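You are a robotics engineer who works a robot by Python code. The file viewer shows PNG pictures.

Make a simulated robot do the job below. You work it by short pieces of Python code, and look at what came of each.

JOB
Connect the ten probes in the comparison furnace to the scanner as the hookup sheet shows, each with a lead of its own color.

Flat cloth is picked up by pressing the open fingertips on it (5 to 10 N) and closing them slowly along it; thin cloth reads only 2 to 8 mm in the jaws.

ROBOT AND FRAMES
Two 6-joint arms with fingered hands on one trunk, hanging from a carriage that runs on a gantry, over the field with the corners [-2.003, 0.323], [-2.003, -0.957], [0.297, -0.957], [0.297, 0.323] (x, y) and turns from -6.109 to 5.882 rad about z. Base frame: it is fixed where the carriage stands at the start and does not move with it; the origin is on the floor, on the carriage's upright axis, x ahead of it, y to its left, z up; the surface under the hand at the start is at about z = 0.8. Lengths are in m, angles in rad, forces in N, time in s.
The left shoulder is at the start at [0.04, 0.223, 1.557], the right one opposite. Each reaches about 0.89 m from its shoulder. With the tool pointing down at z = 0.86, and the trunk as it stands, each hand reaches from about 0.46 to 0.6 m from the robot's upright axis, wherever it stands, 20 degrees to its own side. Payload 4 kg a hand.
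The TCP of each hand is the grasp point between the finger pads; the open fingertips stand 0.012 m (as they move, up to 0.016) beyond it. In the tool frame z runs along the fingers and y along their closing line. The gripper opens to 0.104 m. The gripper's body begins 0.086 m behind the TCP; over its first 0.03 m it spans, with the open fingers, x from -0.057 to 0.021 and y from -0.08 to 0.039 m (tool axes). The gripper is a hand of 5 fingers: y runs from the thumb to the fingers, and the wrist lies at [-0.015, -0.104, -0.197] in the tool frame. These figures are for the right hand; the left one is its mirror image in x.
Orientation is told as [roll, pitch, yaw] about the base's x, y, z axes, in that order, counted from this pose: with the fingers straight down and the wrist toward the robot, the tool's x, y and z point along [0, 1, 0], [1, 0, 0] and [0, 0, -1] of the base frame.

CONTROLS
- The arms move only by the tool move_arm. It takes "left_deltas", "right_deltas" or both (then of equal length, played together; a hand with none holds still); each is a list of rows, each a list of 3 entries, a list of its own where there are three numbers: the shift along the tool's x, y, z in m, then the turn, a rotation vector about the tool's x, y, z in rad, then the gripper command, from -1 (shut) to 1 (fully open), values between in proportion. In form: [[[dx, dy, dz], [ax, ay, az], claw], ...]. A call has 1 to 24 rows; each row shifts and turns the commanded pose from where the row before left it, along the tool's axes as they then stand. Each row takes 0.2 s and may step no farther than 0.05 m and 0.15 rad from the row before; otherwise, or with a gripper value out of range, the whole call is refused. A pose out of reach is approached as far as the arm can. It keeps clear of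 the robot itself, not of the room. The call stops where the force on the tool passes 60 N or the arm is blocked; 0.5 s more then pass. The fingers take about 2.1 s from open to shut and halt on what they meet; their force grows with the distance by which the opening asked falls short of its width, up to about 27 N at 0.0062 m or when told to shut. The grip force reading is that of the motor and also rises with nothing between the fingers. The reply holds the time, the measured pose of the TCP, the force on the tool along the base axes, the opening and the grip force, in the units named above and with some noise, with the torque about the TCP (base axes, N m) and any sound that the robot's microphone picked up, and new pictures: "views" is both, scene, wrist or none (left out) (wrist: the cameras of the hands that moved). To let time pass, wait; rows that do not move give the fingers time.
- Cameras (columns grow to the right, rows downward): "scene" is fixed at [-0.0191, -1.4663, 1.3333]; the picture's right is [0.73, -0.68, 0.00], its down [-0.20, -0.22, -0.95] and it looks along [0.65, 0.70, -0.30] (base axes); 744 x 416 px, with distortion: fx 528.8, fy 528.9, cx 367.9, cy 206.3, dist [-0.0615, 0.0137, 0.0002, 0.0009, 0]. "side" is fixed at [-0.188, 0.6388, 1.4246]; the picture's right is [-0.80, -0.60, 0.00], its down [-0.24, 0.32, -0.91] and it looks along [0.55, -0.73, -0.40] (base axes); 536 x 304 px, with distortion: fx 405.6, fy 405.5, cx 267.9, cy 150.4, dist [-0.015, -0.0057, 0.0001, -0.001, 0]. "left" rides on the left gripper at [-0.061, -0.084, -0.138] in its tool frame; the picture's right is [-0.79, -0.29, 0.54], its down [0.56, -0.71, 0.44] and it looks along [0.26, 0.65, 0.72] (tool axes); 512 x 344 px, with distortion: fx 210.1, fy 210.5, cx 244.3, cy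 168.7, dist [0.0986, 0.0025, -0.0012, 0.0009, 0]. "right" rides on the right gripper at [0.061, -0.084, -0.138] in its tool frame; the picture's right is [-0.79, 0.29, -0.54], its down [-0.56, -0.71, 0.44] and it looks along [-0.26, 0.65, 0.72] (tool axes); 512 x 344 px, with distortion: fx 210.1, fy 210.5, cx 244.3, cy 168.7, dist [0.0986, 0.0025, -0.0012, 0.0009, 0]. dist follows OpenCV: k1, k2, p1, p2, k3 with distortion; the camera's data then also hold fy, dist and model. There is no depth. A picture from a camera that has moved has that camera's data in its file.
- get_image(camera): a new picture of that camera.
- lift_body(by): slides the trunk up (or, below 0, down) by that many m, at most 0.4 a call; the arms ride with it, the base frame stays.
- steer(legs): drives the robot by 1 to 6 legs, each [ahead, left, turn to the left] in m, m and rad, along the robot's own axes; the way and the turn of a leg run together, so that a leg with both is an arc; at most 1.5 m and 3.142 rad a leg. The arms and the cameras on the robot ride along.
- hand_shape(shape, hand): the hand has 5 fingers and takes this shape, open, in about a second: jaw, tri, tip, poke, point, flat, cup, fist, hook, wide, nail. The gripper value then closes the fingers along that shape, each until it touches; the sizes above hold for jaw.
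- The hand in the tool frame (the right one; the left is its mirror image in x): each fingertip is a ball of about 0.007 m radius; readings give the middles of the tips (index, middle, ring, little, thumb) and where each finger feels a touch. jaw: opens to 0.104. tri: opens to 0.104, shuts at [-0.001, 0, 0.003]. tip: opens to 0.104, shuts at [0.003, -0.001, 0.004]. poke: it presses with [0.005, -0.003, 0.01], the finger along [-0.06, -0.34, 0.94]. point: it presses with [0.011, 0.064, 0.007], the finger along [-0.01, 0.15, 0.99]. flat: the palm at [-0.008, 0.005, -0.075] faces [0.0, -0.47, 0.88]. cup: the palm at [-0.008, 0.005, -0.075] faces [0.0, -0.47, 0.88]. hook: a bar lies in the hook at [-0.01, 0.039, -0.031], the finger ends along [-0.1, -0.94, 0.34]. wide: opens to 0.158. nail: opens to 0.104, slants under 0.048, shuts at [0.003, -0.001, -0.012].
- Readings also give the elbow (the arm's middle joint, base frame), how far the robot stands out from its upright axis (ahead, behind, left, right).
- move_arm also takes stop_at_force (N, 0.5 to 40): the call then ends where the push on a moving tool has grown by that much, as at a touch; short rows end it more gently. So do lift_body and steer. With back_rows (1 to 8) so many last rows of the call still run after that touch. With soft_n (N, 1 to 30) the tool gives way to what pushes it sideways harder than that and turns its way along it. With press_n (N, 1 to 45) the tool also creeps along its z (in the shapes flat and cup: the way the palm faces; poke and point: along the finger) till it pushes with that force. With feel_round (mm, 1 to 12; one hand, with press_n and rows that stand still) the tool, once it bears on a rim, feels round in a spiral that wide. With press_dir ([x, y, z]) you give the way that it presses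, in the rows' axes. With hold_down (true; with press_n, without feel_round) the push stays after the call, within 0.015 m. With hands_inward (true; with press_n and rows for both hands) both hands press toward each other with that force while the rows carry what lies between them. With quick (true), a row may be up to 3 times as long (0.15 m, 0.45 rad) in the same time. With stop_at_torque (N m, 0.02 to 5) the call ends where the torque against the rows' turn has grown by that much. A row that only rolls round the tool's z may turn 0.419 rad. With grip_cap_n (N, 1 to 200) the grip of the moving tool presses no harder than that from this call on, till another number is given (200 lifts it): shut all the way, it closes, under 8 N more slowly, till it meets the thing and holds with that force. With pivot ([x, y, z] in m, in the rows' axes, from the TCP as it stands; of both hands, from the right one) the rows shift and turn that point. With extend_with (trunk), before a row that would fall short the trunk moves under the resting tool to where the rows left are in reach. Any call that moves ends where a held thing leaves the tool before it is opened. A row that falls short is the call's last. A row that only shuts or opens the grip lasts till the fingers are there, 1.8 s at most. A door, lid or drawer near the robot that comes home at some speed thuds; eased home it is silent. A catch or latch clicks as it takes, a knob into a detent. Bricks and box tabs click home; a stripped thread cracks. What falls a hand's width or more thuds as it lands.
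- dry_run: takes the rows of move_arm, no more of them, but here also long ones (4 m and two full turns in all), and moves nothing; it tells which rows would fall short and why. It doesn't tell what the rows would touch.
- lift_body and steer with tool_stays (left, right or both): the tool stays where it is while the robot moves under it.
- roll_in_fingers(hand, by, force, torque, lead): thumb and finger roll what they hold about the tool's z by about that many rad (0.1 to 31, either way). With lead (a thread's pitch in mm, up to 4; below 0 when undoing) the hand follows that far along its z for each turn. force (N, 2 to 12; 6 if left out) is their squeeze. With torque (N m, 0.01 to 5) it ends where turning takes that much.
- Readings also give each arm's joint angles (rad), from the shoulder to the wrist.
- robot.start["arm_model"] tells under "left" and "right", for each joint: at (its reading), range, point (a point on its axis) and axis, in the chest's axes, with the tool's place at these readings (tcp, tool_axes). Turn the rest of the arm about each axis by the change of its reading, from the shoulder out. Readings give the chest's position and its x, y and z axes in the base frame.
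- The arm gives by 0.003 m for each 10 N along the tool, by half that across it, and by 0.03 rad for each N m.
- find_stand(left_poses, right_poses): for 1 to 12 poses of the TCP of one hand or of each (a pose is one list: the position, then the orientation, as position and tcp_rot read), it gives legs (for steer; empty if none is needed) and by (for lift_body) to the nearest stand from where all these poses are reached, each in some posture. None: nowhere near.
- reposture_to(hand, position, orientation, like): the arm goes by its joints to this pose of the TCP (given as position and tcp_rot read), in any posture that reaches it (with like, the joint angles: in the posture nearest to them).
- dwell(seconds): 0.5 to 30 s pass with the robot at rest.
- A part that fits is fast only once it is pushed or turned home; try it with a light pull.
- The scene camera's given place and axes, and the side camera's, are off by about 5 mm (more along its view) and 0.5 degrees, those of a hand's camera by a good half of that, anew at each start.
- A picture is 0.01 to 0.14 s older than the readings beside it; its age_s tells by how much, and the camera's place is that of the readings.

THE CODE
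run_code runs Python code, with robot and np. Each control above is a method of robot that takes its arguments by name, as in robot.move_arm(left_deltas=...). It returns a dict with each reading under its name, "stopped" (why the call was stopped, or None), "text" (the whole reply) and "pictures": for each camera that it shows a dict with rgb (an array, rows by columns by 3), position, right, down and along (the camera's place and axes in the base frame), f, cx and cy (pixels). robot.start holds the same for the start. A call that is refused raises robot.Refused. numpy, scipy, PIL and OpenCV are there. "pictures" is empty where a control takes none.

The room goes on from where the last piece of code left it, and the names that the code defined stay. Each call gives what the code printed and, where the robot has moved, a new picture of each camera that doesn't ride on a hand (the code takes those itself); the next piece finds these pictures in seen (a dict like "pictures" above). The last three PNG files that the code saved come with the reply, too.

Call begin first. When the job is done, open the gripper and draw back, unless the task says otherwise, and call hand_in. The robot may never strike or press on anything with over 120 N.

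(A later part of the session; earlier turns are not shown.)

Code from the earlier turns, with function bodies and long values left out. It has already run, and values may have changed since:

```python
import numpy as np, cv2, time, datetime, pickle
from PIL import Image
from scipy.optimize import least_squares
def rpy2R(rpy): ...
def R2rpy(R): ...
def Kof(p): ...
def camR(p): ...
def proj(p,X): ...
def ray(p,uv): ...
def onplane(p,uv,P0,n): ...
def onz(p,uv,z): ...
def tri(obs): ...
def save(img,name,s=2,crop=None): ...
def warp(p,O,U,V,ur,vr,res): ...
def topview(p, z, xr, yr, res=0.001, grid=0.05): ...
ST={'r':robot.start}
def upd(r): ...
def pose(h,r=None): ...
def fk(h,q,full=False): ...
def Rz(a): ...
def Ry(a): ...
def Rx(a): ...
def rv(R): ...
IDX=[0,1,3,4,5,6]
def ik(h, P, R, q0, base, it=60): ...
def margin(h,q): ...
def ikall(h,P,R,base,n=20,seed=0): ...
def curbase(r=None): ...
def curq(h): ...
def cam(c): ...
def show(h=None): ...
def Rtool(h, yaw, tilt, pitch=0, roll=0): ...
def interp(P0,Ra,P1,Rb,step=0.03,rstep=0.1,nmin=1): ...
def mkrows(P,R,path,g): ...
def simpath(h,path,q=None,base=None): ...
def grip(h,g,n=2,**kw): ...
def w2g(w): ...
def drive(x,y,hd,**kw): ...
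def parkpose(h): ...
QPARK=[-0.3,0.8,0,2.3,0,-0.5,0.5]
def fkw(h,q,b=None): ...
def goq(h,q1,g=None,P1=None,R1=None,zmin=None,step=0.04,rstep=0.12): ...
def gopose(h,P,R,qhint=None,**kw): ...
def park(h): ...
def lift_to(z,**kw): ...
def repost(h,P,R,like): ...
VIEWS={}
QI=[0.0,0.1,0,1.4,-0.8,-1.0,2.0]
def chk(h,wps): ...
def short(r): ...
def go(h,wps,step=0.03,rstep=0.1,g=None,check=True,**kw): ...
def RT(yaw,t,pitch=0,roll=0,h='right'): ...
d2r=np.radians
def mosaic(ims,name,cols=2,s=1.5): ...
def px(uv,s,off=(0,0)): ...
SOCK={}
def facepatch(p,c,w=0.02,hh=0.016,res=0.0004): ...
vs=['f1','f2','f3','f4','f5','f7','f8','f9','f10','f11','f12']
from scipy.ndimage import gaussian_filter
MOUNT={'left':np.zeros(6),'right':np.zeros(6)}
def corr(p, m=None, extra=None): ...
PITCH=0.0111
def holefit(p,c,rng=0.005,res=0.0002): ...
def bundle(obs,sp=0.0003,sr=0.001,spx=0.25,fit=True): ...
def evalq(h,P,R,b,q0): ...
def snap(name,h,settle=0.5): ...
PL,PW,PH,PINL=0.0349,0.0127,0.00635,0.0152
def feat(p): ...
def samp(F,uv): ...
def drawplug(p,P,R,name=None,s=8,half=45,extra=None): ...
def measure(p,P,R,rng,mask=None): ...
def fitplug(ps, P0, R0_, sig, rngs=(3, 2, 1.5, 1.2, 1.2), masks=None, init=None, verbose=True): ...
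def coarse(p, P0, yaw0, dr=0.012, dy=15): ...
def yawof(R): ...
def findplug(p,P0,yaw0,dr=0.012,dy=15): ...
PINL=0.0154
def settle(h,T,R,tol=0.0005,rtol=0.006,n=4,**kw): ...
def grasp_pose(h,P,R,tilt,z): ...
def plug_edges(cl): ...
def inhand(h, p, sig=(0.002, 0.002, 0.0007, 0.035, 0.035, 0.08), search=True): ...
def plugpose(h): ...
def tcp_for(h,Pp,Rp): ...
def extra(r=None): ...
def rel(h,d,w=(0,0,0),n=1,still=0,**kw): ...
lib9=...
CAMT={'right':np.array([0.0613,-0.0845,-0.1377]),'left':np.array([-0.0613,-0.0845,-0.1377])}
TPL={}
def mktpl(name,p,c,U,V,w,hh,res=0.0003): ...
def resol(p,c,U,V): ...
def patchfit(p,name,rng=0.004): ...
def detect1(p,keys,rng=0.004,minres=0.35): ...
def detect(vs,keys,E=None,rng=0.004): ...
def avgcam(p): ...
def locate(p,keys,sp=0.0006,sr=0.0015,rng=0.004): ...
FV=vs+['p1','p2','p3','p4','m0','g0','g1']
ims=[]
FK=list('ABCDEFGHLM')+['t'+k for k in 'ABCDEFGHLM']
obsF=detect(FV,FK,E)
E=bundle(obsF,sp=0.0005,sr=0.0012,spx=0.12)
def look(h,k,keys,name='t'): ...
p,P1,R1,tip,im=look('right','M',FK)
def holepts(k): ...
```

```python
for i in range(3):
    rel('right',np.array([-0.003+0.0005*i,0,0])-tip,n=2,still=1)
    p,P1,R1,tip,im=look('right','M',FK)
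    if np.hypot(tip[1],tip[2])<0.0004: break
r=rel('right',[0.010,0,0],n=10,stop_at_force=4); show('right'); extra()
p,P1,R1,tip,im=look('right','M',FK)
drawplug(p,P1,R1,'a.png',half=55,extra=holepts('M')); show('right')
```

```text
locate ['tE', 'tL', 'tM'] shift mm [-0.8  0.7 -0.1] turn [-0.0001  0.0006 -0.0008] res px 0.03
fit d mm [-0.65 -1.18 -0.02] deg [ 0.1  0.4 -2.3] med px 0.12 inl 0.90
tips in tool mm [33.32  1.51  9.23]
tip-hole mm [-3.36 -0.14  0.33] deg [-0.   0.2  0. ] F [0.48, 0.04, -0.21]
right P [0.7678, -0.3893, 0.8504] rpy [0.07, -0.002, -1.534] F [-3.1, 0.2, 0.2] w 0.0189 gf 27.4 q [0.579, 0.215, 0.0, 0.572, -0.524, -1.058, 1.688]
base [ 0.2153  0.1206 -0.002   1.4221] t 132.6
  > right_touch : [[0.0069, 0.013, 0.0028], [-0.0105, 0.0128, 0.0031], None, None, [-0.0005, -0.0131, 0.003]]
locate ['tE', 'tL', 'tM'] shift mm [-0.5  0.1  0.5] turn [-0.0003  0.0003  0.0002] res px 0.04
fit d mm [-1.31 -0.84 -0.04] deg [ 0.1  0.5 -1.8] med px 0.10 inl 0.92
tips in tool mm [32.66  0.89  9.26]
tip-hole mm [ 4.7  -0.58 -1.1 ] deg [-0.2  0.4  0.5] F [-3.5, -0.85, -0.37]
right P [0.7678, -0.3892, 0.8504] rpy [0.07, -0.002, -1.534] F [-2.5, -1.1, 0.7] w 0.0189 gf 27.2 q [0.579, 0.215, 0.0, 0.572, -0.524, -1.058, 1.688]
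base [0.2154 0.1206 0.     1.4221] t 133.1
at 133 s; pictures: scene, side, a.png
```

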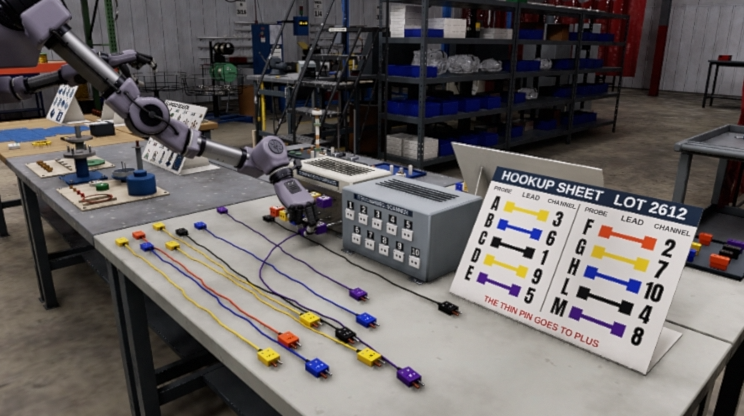

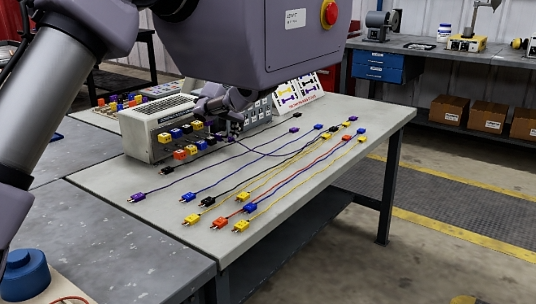

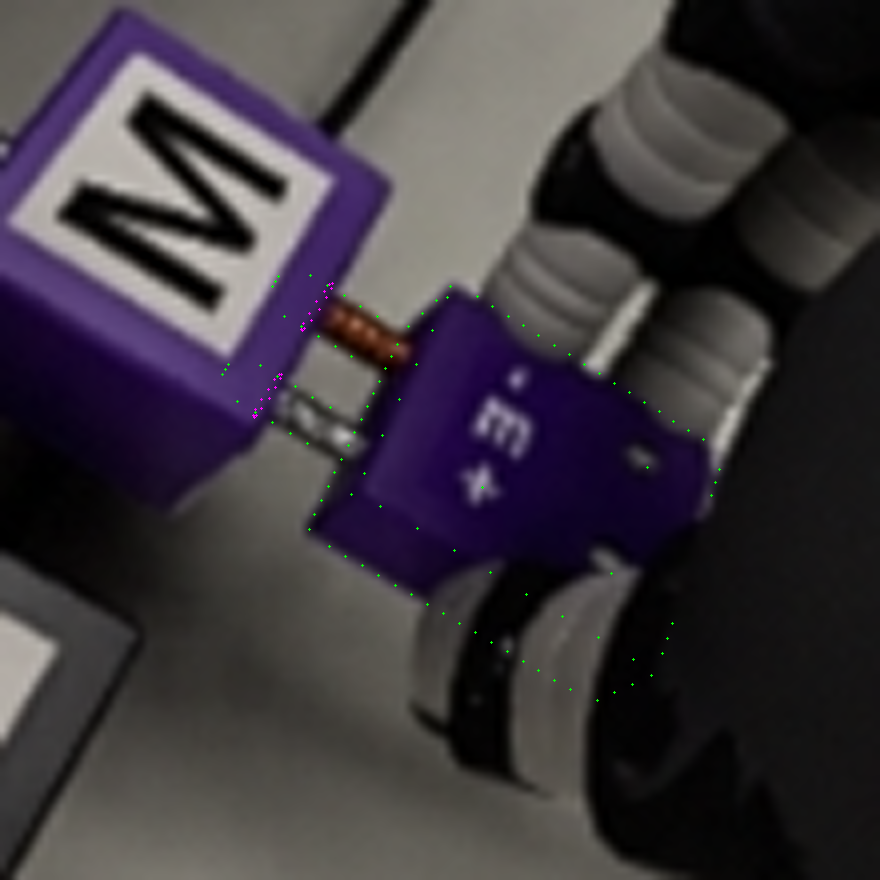

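```python
ims=[]
for i in range(4):
    r=rel('right',[0.004,0,0.0003 if i<2 else 0],n=4,stop_at_force=10); extra()
    p,P1,R1,tip,im=look('right','M',FK); ims.append(im)
    if r['stopped'] or tip[0]>PINL-0.0003: break
mosaic(ims,'a.png',2,1); show('right')
```

```text
> right_touch : [[0.0072, 0.0127, 0.0036], [-0.0105, 0.0128, 0.0023], None, None, [-0.0017, -0.0128, 0.0032]]
locate ['D', 'tE', 'tL', 'tM'] shift mm [-0.3  0.1 -0.5] turn [ 0.      0.0002 -0.0009] res px 0.06
fit d mm [-1.62 -0.8   0.01] deg [ 0.2  0.6 -1. ] med px 0.13 inl 0.81
tips in tool mm [32.36  0.4   9.27]
tip-hole mm [ 8.   -0.4  -1.03] deg [-0.1  0.6  1.2] F [-3.61, -1.48, -0.39]
  > right_touch : [[0.0075, 0.0136, 0.0029], [-0.0105, 0.012, 0.0032], None, None, [-0.0013, -0.0124, 0.0036]]
locate ['tE', 'tL', 'tM'] shift mm [-0.3 -0.4  0.7] turn [ 0.0005  0.0009 -0.0003] res px 0.07
fit d mm [ 1.94 -0.73 -0.05] deg [-0.3  1.  -1.2] med px 0.21 inl 0.75
tips in tool mm [35.88  0.42  9.82]
tip-hole mm [12.49 -0.18 -2.16] deg [-0.6  1.2  1.2] F [-6.99, -1.44, 1.18]
  > right_touch : [[0.0068, 0.0114, 0.0032], [-0.0104, 0.011, 0.0033], None, None, [-0.0001, -0.0128, 0.0027]]
locate ['tE', 'tL', 'tM'] shift mm [-0.2  0.  -0.1] turn [-0.      0.0008 -0.0003] res px 0.07
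fit d mm [-0.05 -0.65 -0.02] deg [-0.1  1.   0.2] med px 0.32 inl 0.71
tips in tool mm [33.9  -0.48  9.66]
tip-hole mm [12.2  -0.17 -2.29] deg [-0.4  1.5  2.4] F [-10.89, -0.82, 1.34]
  > right_touch : [[0.007, 0.0124, 0.0028], [-0.0101, 0.012, 0.0028], None, None, [-0.0022, -0.0129, 0.003]]
locate ['tE', 'tL', 'tM'] shift mm [-0.4  0.7 -0.3] turn [-0.0006  0.0003 -0.    ] res px 0.07
fit d mm [-2.24 -0.68  0.01] deg [ 0.  -0.5 -0.3] med px 0.14 inl 0.74
tips in tool mm [31.79 -0.15  8.58]
tip-hole mm [11.39 -0.97 -2.16] deg [-0.2  0.2  1.5] F [-16.23, 0.39, 5.88]
right P [0.7767, -0.391, 0.8497] rpy [0.057, -0.001, -1.543] F [-17.2, 0.2, 5.8] w 0.0179 gf 26.6 q [0.67, 0.209, 0.0, 0.405, -0.564, -1.0, 1.731]
base [0.2153 0.1206 0.     1.4208] t 139.7
at 140 s; pictures: scene, side, a.png
```

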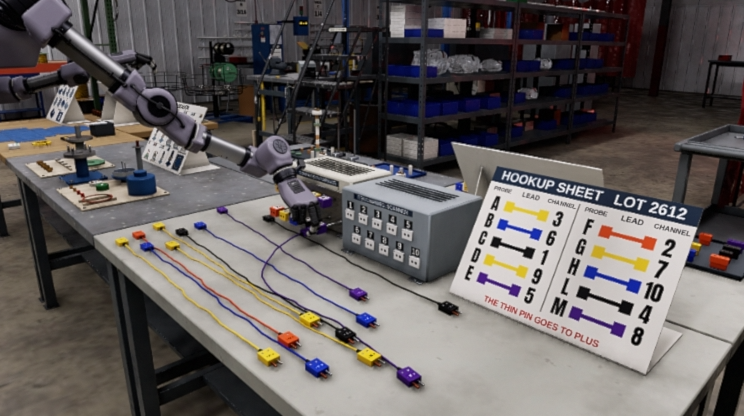

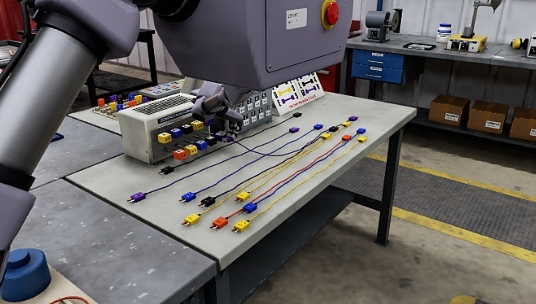

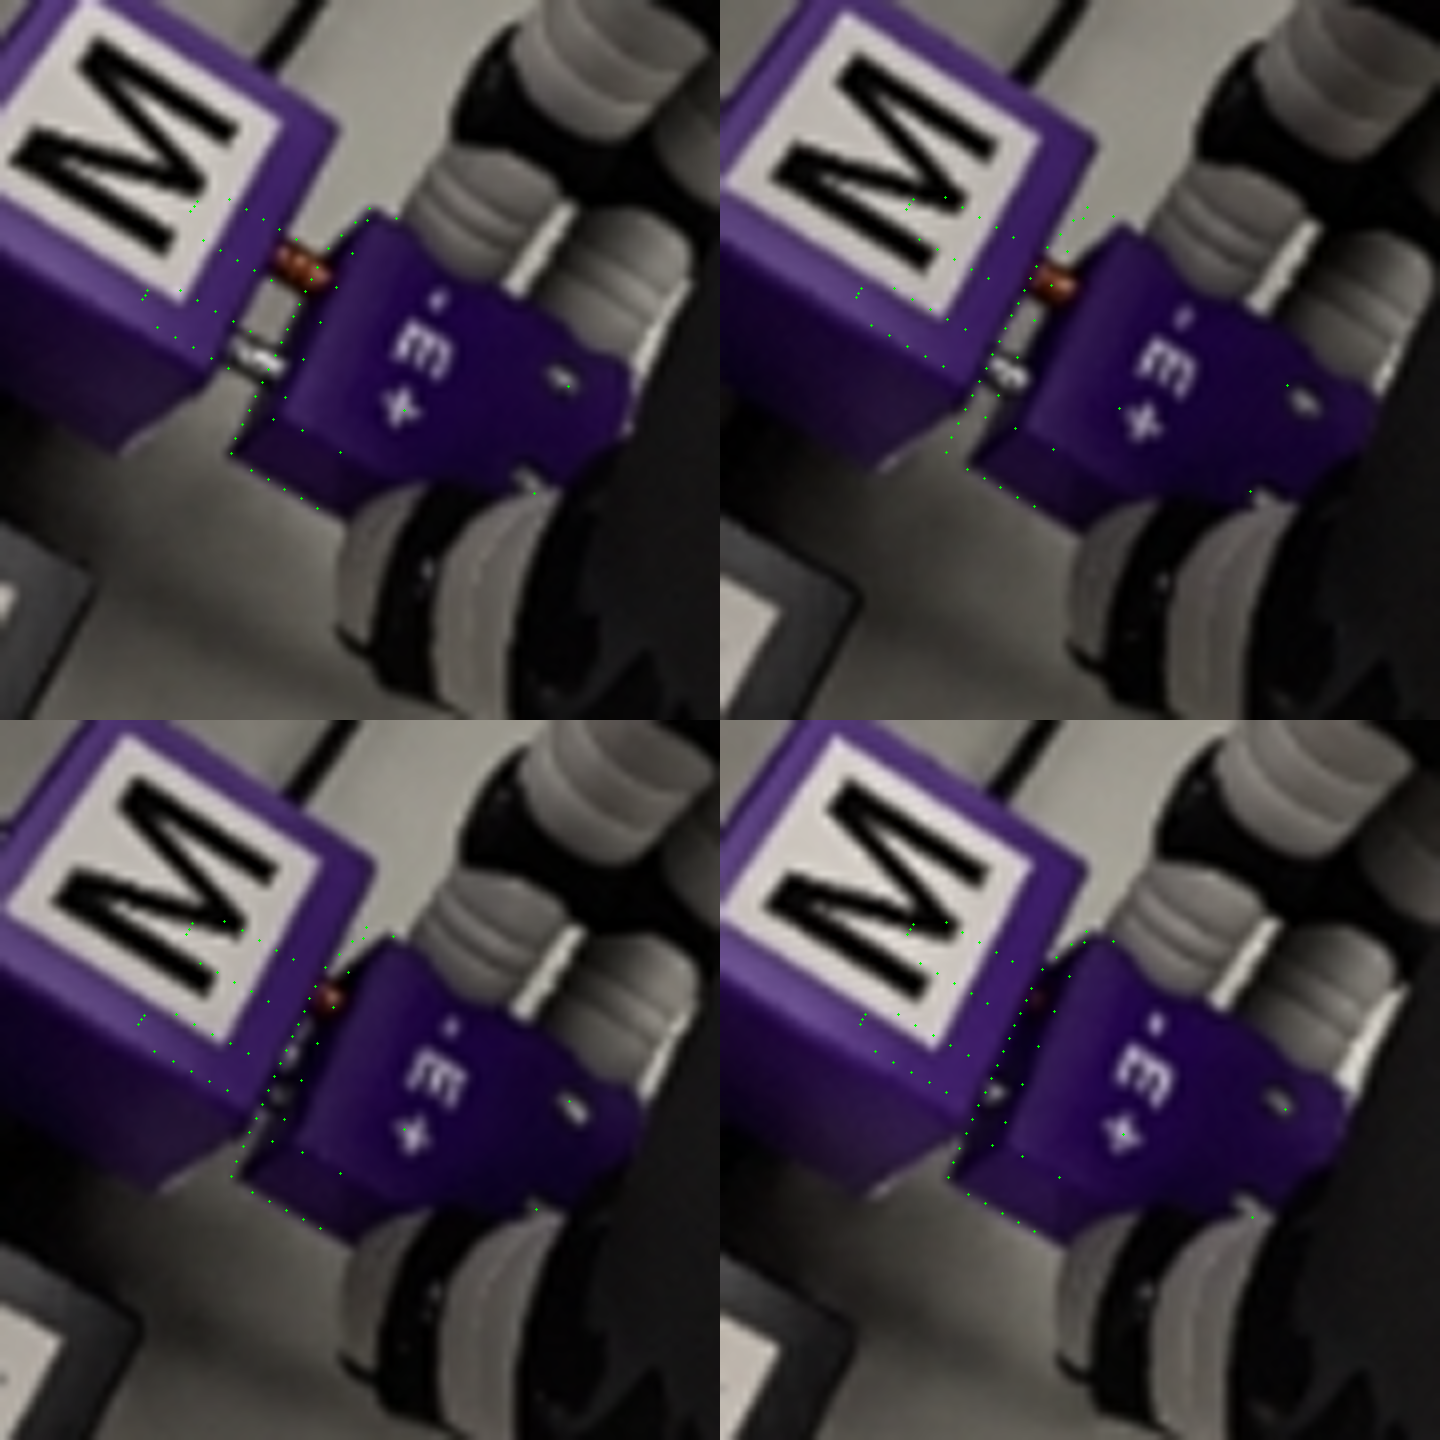

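```python
lib10=r'''
def mkplugtpl(name,p,P,R):
    im=warp(p,P+R@[-0.0112,0,PH],R@[0,-1,0],R@[-1,0,0],(-0.0095,0.0095),(-0.0045,0.0045),0.0002).astype(np.float32)
    PTPL[name]=im
def labelpos(p,name,k,lo=-0.02,hi=0.006):
    # gap between the plug's front and the socket's face, from the label on the plug's top
    res=0.0002; c=SOCK[k]+[-0.0112,0,PH]
    big=warp(p,c,[0,-1,0],[-1,0,0],(-0.0095-0.003,0.0095+0.003),(-0.0045-hi,0.0045-lo),res).astype(np.float32)
    hp=lambda a:(lambda g:g-gaussian_filter(g,10))(a.mean(2))
    sc=cv2.matchTemplate(hp(big),hp(PTPL[name]),cv2.TM_CCOEFF_NORMED); iy,ix=np.unravel_index(sc.argmax(),sc.shape)
    return (iy*res-hi),-(ix*res-0.003),float(sc.max())
'''
PTPL={}
open('lib10.py','w').write(lib10); exec(lib10)
pp=corr(VIEWS['p4'],extra=E['p4']); P_,R_=findplug(pp,[0.661,-0.233],d2r(69),0.003,3); mkplugtpl('purple',pp,P_,R_)
def gap(h,k,col,keys):
    p=locate(snap('t',h),keys); g=labelpos(p,col,k); r=ST['r']
    print('  gap %.1f side %.1f sc %.2f'%(g[0]*1000,g[1]*1000,g[2]),'F',r[h+'_mean force'],'T',r[h+'_ft_torque'],'tcp',np.round(p['tcp'][0],4),r[h+'_tcp_rot'],'w',r[h+'_grip_width'])
    return p,g
p,g=gap('right','M','purple',FK)
rel('right',[0,0,0.0015],n=2,still=1); p,g=gap('right','M','purple',FK)
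rel('right',[0.002,0,0.0005],n=2,still=1); p,g=gap('right','M','purple',FK)
rel('right',[0.002,0,0.0005],n=2,still=1); p,g=gap('right','M','purple',FK); extra()
drawplug(p,SOCK['M']-[g[0],0,0],np.eye(3),'a.png',half=55)
```

```text
fit d mm [-0.09  0.26  0.  ] deg [ 0.   0.  -0.1] med px 0.09 inl 0.94
plug [ 0.6607 -0.234   0.8064] yaw 68.9 score 0.85
locate ['tE', 'tL', 'tM'] shift mm [-0.4  0.7 -0.3] turn [-0.0006  0.0003  0.    ] res px 0.07
  gap 3.6 side -0.6 sc 0.89 F [-15.99, 0.85, 5.26] T [0.03, 0.01, -0.18] tcp [ 0.7759 -0.3906  0.8498] [0.057, -0.001, -1.543] w 0.0179
locate ['tE', 'tL', 'tM'] shift mm [-0.3  0.3  0.2] turn [-0.0002  0.0001 -0.0004] res px 0.03
  gap 3.0 side -1.2 sc 0.87 F [-11.88, -2.28, -0.06] T [-0.02, 0.0, -0.08] tcp [ 0.7769 -0.3905  0.8507] [0.061, -0.004, -1.541] w 0.0188
locate ['tE', 'tL', 'tM'] shift mm [-1.  -0.2  0.4] turn [ 0.0001  0.001  -0.0003] res px 0.06
  gap 0.0 side -0.4 sc 0.92 F [-12.2, -1.51, -0.45] T [-0.03, 0.03, -0.06] tcp [ 0.7793 -0.3898  0.8508] [0.06, -0.002, -1.538] w 0.0184
locate ['tE', 'tL', 'tM'] shift mm [-0.1 -0.   0.2] turn [-0.0001  0.0005 -0.    ] res px 0.05
  gap -0.2 side -0.4 sc 0.90 F [-13.91, -1.16, 0.39] T [-0.03, 0.07, -0.15] tcp [ 0.7796 -0.3898  0.8508] [0.059, -0.003, -1.541] w 0.0187
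  > left_mean force : [0.04, 0.01, 0.24]
  > right_mean force : [-13.91, -1.16, 0.39]
  > right_touch : [[0.0068, 0.0126, 0.0032], [-0.0101, 0.0123, 0.0026], None, None, [-0.0027, -0.0135, 0.0024]]
at 144 s; pictures: scene, side, a.png
```

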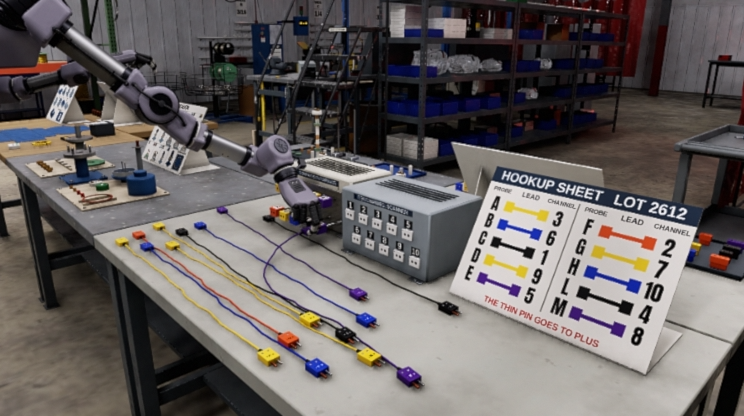

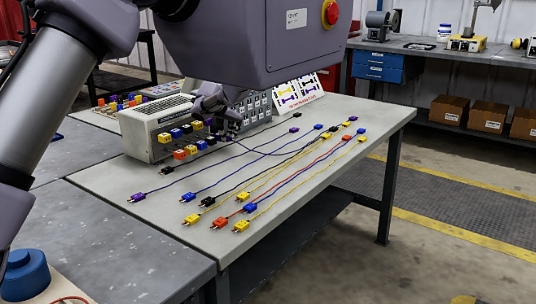

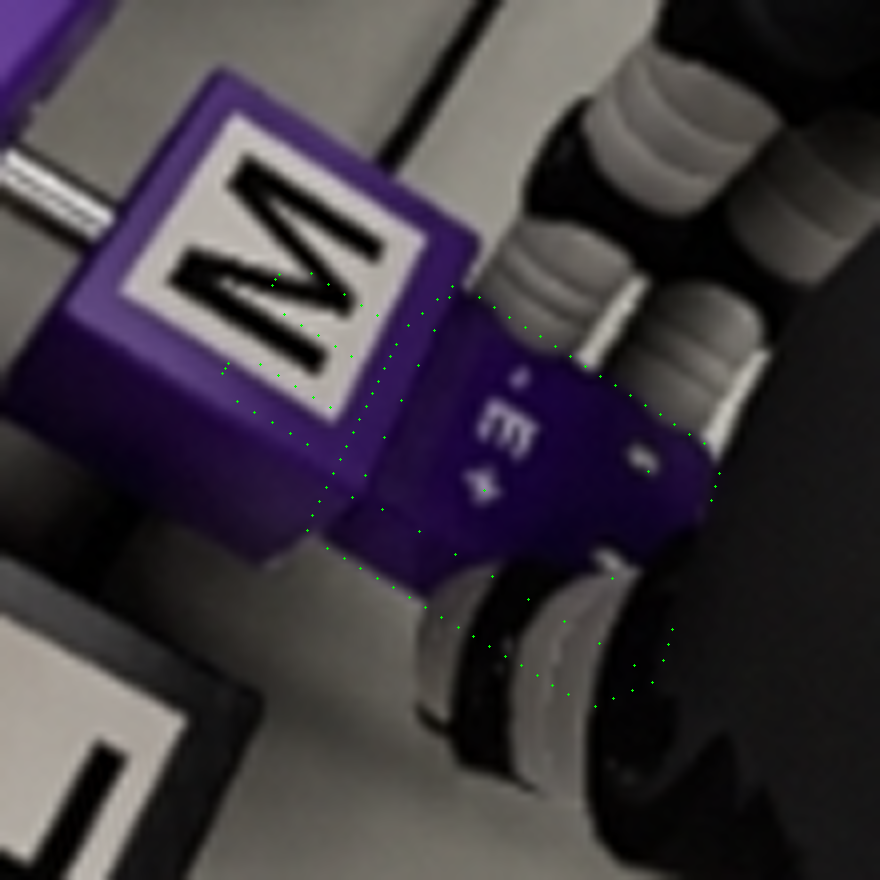

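```python
rel('right',[-0.004,0,-0.0005],n=3,still=1); p,g=gap('right','M','purple',FK)
grip('right',-0.3,3); show('right'); extra()
rel('right',[-0.005,0,0.022],n=5); p,g=gap('right','M','purple',FK); extra()
rel('right',[-0.05,0,0.02],n=5); p,g=gap('right','M','purple',FK)
save(p,'a.png',2.5)
```

```text
locate ['tE', 'tL', 'tM'] shift mm [-0.4 -0.2 -0.1] turn [-0.0003 -0.0002  0.0008] res px 0.07
  gap 0.0 side -0.4 sc 0.91 F [-8.73, -2.93, -1.65] T [-0.06, -0.01, -0.12] tcp [ 0.7793 -0.3894  0.8509] [0.063, -0.001, -1.539] w 0.0185
right P [0.7801, -0.3904, 0.8513] rpy [0.057, -0.002, -1.543] F [0.2, 0.4, -0.5] w 0.0382 gf 0.0 q [0.665, 0.208, 0.0, 0.415, -0.565, -1.009, 1.731]
base [0.2154 0.1206 0.     1.4228] t 148.5
  > left_mean force : [-0.2, -0.03, -0.03]
  > right_mean force : [-0.34, -0.34, 0.09]
locate ['tE', 'tL', 'tM'] shift mm [-0.3 -0.2 -0.4] turn [ 0.0002  0.0004 -0.0002] res px 0.04
  gap 0.0 side -0.2 sc 0.88 F [-0.65, 0.0, -0.04] T [-0.03, 0.01, 0.03] tcp [ 0.7797 -0.3881  0.8759] [0.075, 0.002, -1.534] w 0.0382
  > left_mean force : [-0.06, 0.34, 0.0]
  > right_mean force : [-0.65, 0.0, -0.04]
locate ['tL', 'tM'] shift mm [-0.7  0.5 -0.4] turn [-0.0008  0.0003 -0.0004] res px 0.04
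  gap -0.2 side -0.2 sc 0.86 F [0.0, -0.15, -0.02] T [0.03, -0.02, -0.02] tcp [ 0.7303 -0.3884  0.8963] [0.075, 0.002, -1.534] w 0.0381
at 152 s; pictures: scene, side, a.png
```

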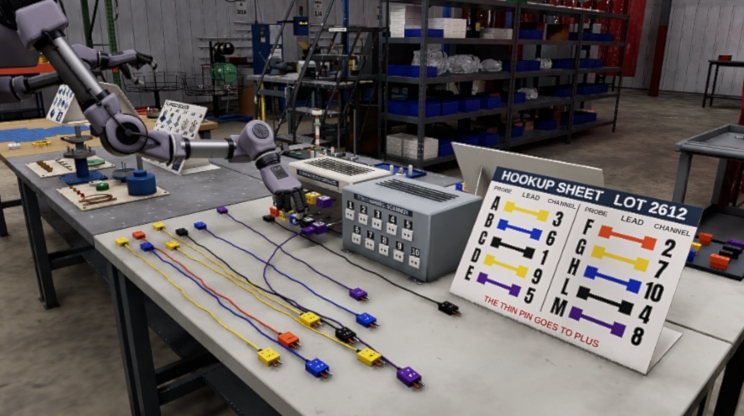

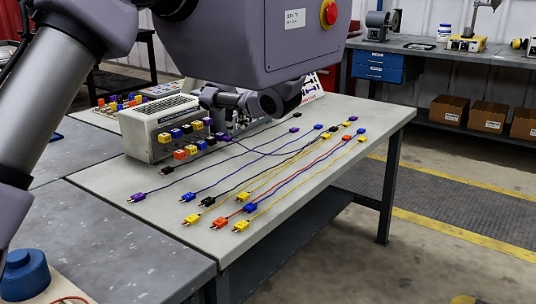

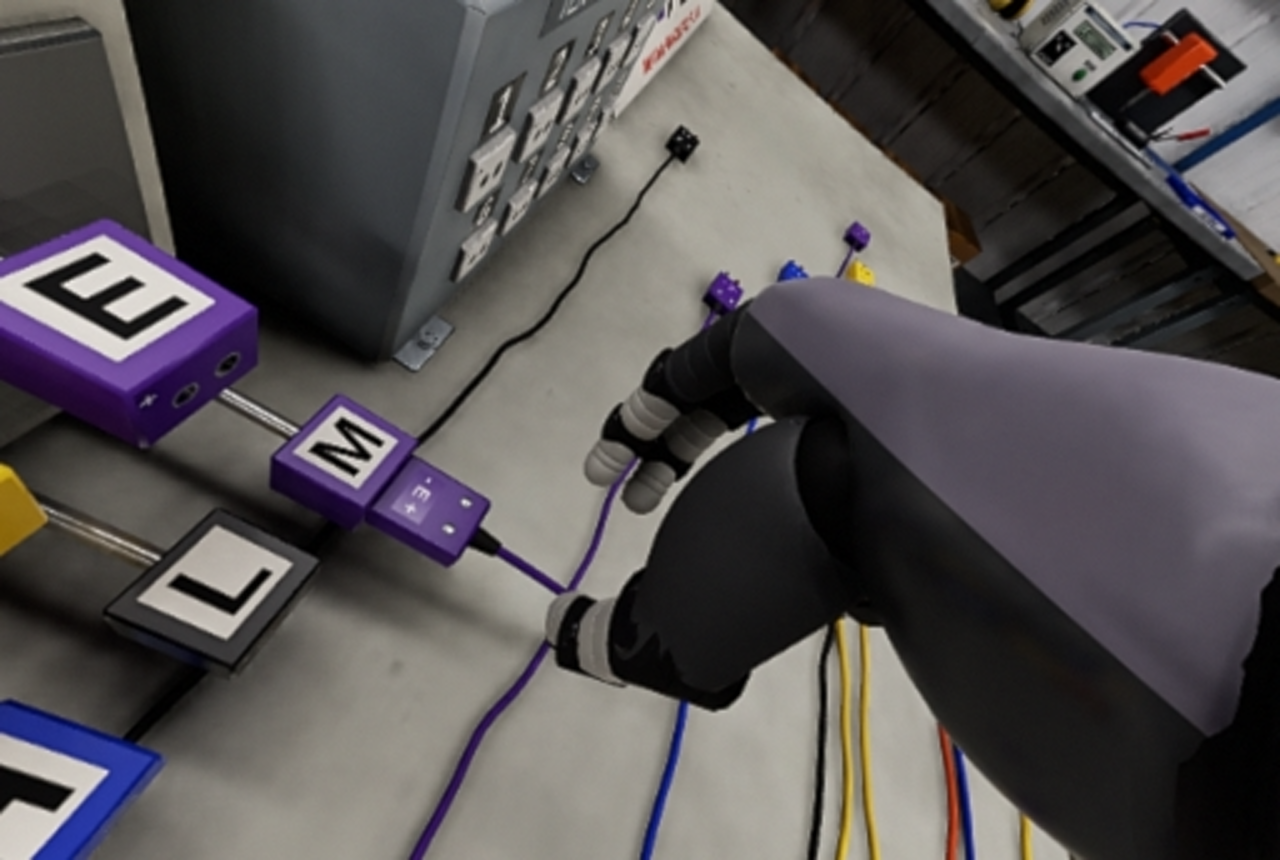

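```python
QPARKS={'left':QPARK,'right':[-0.2,0.3,0,2.3,0,-0.5,0.5]}
def park(h): return goq(h,QPARKS[h])
print(fkw('right',QPARKS['right'])[0],fk('right',QPARKS['right'],True)[2][3])
go('right',((0.66,-0.36,1.04),None)); park('right'); show()
drive(0.2,-0.93,0); drive(0.18,-0.945,-0.35); show(); extra()
```

```text
[ 0.7226 -0.1731  1.2073] [ 0.0043 -0.3247 -0.3282]
left P [0.7147, 0.4594, 1.2119] rpy [0.355, -0.75, -0.456] F [0.3, -0.3, -0.2] w 0.0508 gf 0.0 q [-0.288, 0.805, 0.0, 2.311, 0.021, -0.517, 0.49]
right P [0.7218, -0.1746, 1.2102] rpy [0.333, -0.914, -0.196] F [0.6, 0.4, 0.3] w 0.0381 gf 0.1 q [-0.192, 0.305, 0.0, 2.307, 0.014, -0.517, 0.49]
base [0.2154 0.1206 0.     1.4228] t 157.8
left P [0.7664, -0.7974, 1.2107] rpy [0.356, -0.75, -0.804] F [0.7, -0.7, 0.1] w 0.0508 gf 0.0 q [-0.288, 0.805, 0.0, 2.311, 0.021, -0.517, 0.49]
right P [0.5569, -1.3955, 1.2098] rpy [0.337, -0.913, -0.546] F [-0.8, 0.4, 0.3] w 0.0381 gf 0.0 q [-0.19, 0.307, 0.0, 2.306, 0.016, -0.517, 0.492]
base [ 0.1793 -0.9443 -0.349   1.4226] t 164.9
at 165 s; pictures: scene, side
```

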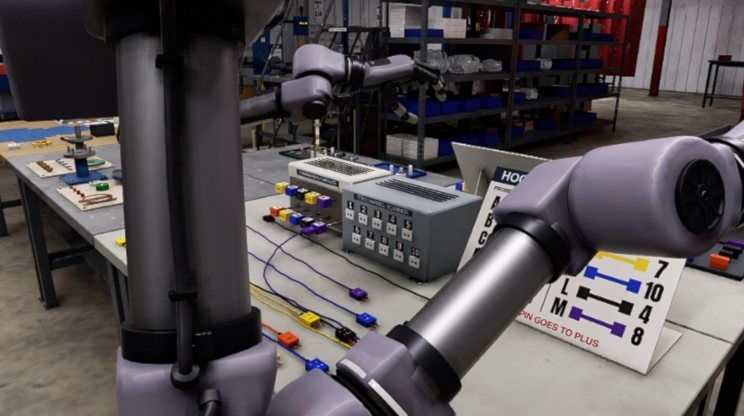

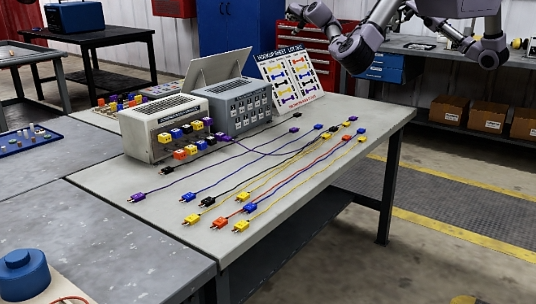

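```python
def LT(yaw,t,pitch=0,roll=0): return RT(yaw,t,pitch,roll,'left')
def chk(h,wps,q=None,start=None):
    P,R=start or pose(h); q=curq(h) if q is None else q
    for p,r in wps:
        p=np.array(p,float); path=interp(P,R,p,r,0.02,0.06); m6=9;me=0;mm=9
        for a,b in path:
            q,e=ik(h,a,b,q,curbase()); m6=min(m6,abs(q[5])); me=max(me,e); mm=min(mm,margin(h,q))
        print(p,np.round(q[IDX],2),'err %.4f marg %.2f j6 %.2f'%(me,mm,m6)); P,R=p,r
gopose('left',(0.66,-0.68,1.02),LT(0,30),QI,zmin=0.99,g=0.3); show('left')
SV=[((0.73,-0.72,0.88),LT(0,40)),((0.74,-0.64,0.88),LT(0,40)),((0.74,-0.55,0.88),LT(0,35)),((0.73,-0.55,0.88),LT(-25,30)),((0.73,-0.66,0.88),LT(-25,35)),((0.72,-0.62,0.87),Ry(-0.2)@LT(-80,10)),((0.72,-0.54,0.87),Ry(-0.15)@LT(-80,5)),((0.72,-0.47,0.89),LT(-75,0)),((0.74,-0.55,0.87),LT(0,8)),((0.74,-0.63,0.87),LT(0,8)),((0.74,-0.72,0.87),LT(0,8)),((0.76,-0.70,0.91),LT(0,8)),((0.76,-0.58,0.91),LT(0,8))]
chk('left',SV)
```

```text
left P [0.6595, -0.6799, 1.0205] rpy [-0.525, 0.0, 1.569] F [-0.2, -0.2, 0.3] w 0.0681 gf 0.1 q [-0.215, 0.045, 0.0, 2.084, -0.74, -1.628, 1.976]
base [ 0.1792 -0.9444 -0.349   1.4226] t 169.5
[ 0.73 -0.72  0.88] [-0.08 -0.01  1.4  -0.97 -1.14  2.51] err 0.0000 marg 0.39 j6 1.14
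[ 0.74 -0.64  0.88] [-0.13  0.18  1.43 -0.78 -1.11  2.51] err 0.0000 marg 0.43 j6 1.11
[ 0.74 -0.55  0.88] [-0.18  0.39  1.44 -0.51 -1.11  2.44] err 0.0000 marg 0.51 j6 1.11
[ 0.73 -0.55  0.88] [-0.35  0.55  1.54 -0.31 -0.82  2.14] err 0.0000 marg 0.60 j6 0.82
[ 0.73 -0.66  0.88] [-0.26  0.27  1.58 -0.57 -0.86  2.12] err 0.0000 marg 0.67 j6 0.83
[ 0.72 -0.62  0.87] [-0.39  0.55  1.59 -0.06 -0.42  1.05] err 0.0002 marg 0.68 j6 0.42
[ 0.72 -0.54  0.87] [-0.43  0.72  1.51  0.06 -0.41  1.05] err 0.0000 marg 0.72 j6 0.41
[ 0.72 -0.47  0.89] [-0.44  0.9   1.51  0.33 -0.6   0.97] err 0.0000 marg 0.70 j6 0.46
[ 0.74 -0.55  0.87] [ 0.06  0.4   1.31 -0.25 -1.47  1.96] err 0.0000 marg 0.54 j6 0.65
[ 0.74 -0.63  0.87] [ 0.12  0.23  1.31 -0.43 -1.54  1.96] err 0.0000 marg 0.47 j6 1.49
[ 0.74 -0.72  0.87] [ 0.2   0.04  1.25 -0.61 -1.57  1.99] err 0.0000 marg 0.44 j6 1.55
[ 0.76 -0.7   0.91] [ 0.24  0.1   1.33 -0.56 -1.65  1.92] err 0.0000 marg 0.35 j6 1.60
[ 0.76 -0.58  0.91] [ 0.13  0.37  1.37 -0.29 -1.59  1.91] err 0.0000 marg 0.36 j6 1.59
at 169 s; pictures: scene, side
```

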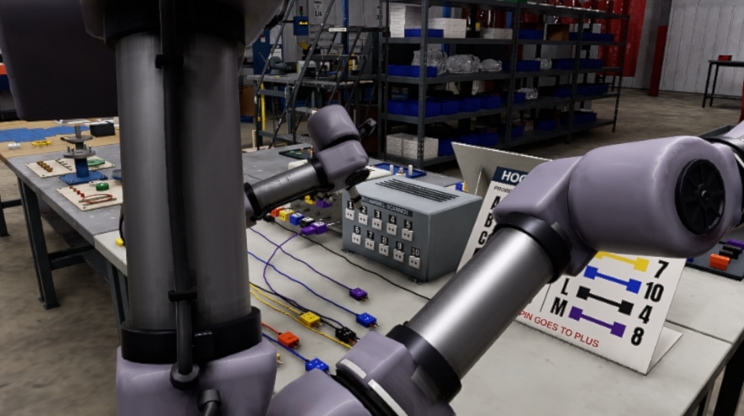

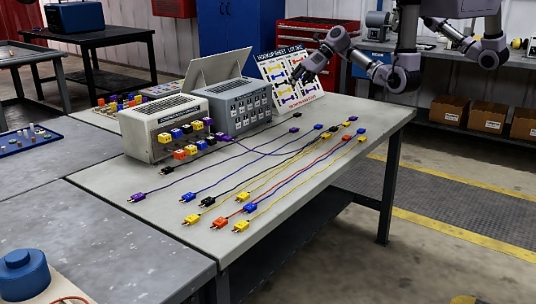

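```python
SVN=[]
for i,(p,r) in enumerate(SV):
    go('left',(p,r)); n='s%d'%i; VIEWS[n]=avgcam(snap(n,'left')); SVN.append(n)
    if i==9: sc1=cam('scene'); sd1=cam('side')
go('left',((0.68,-0.62,0.93),None))
mosaic([VIEWS[n] for n in SVN[:6]],'a.png',2,1.5); mosaic([VIEWS[n] for n in SVN[6:12]],'b.png',2,1.5)
mosaic([sc1['rgb'][110:290,260:470],sd1['rgb'][30:170,170:340]],'c.png',2,4)
```

```text
at 196 s; pictures: scene, side, a.png, b.png, c.png
```

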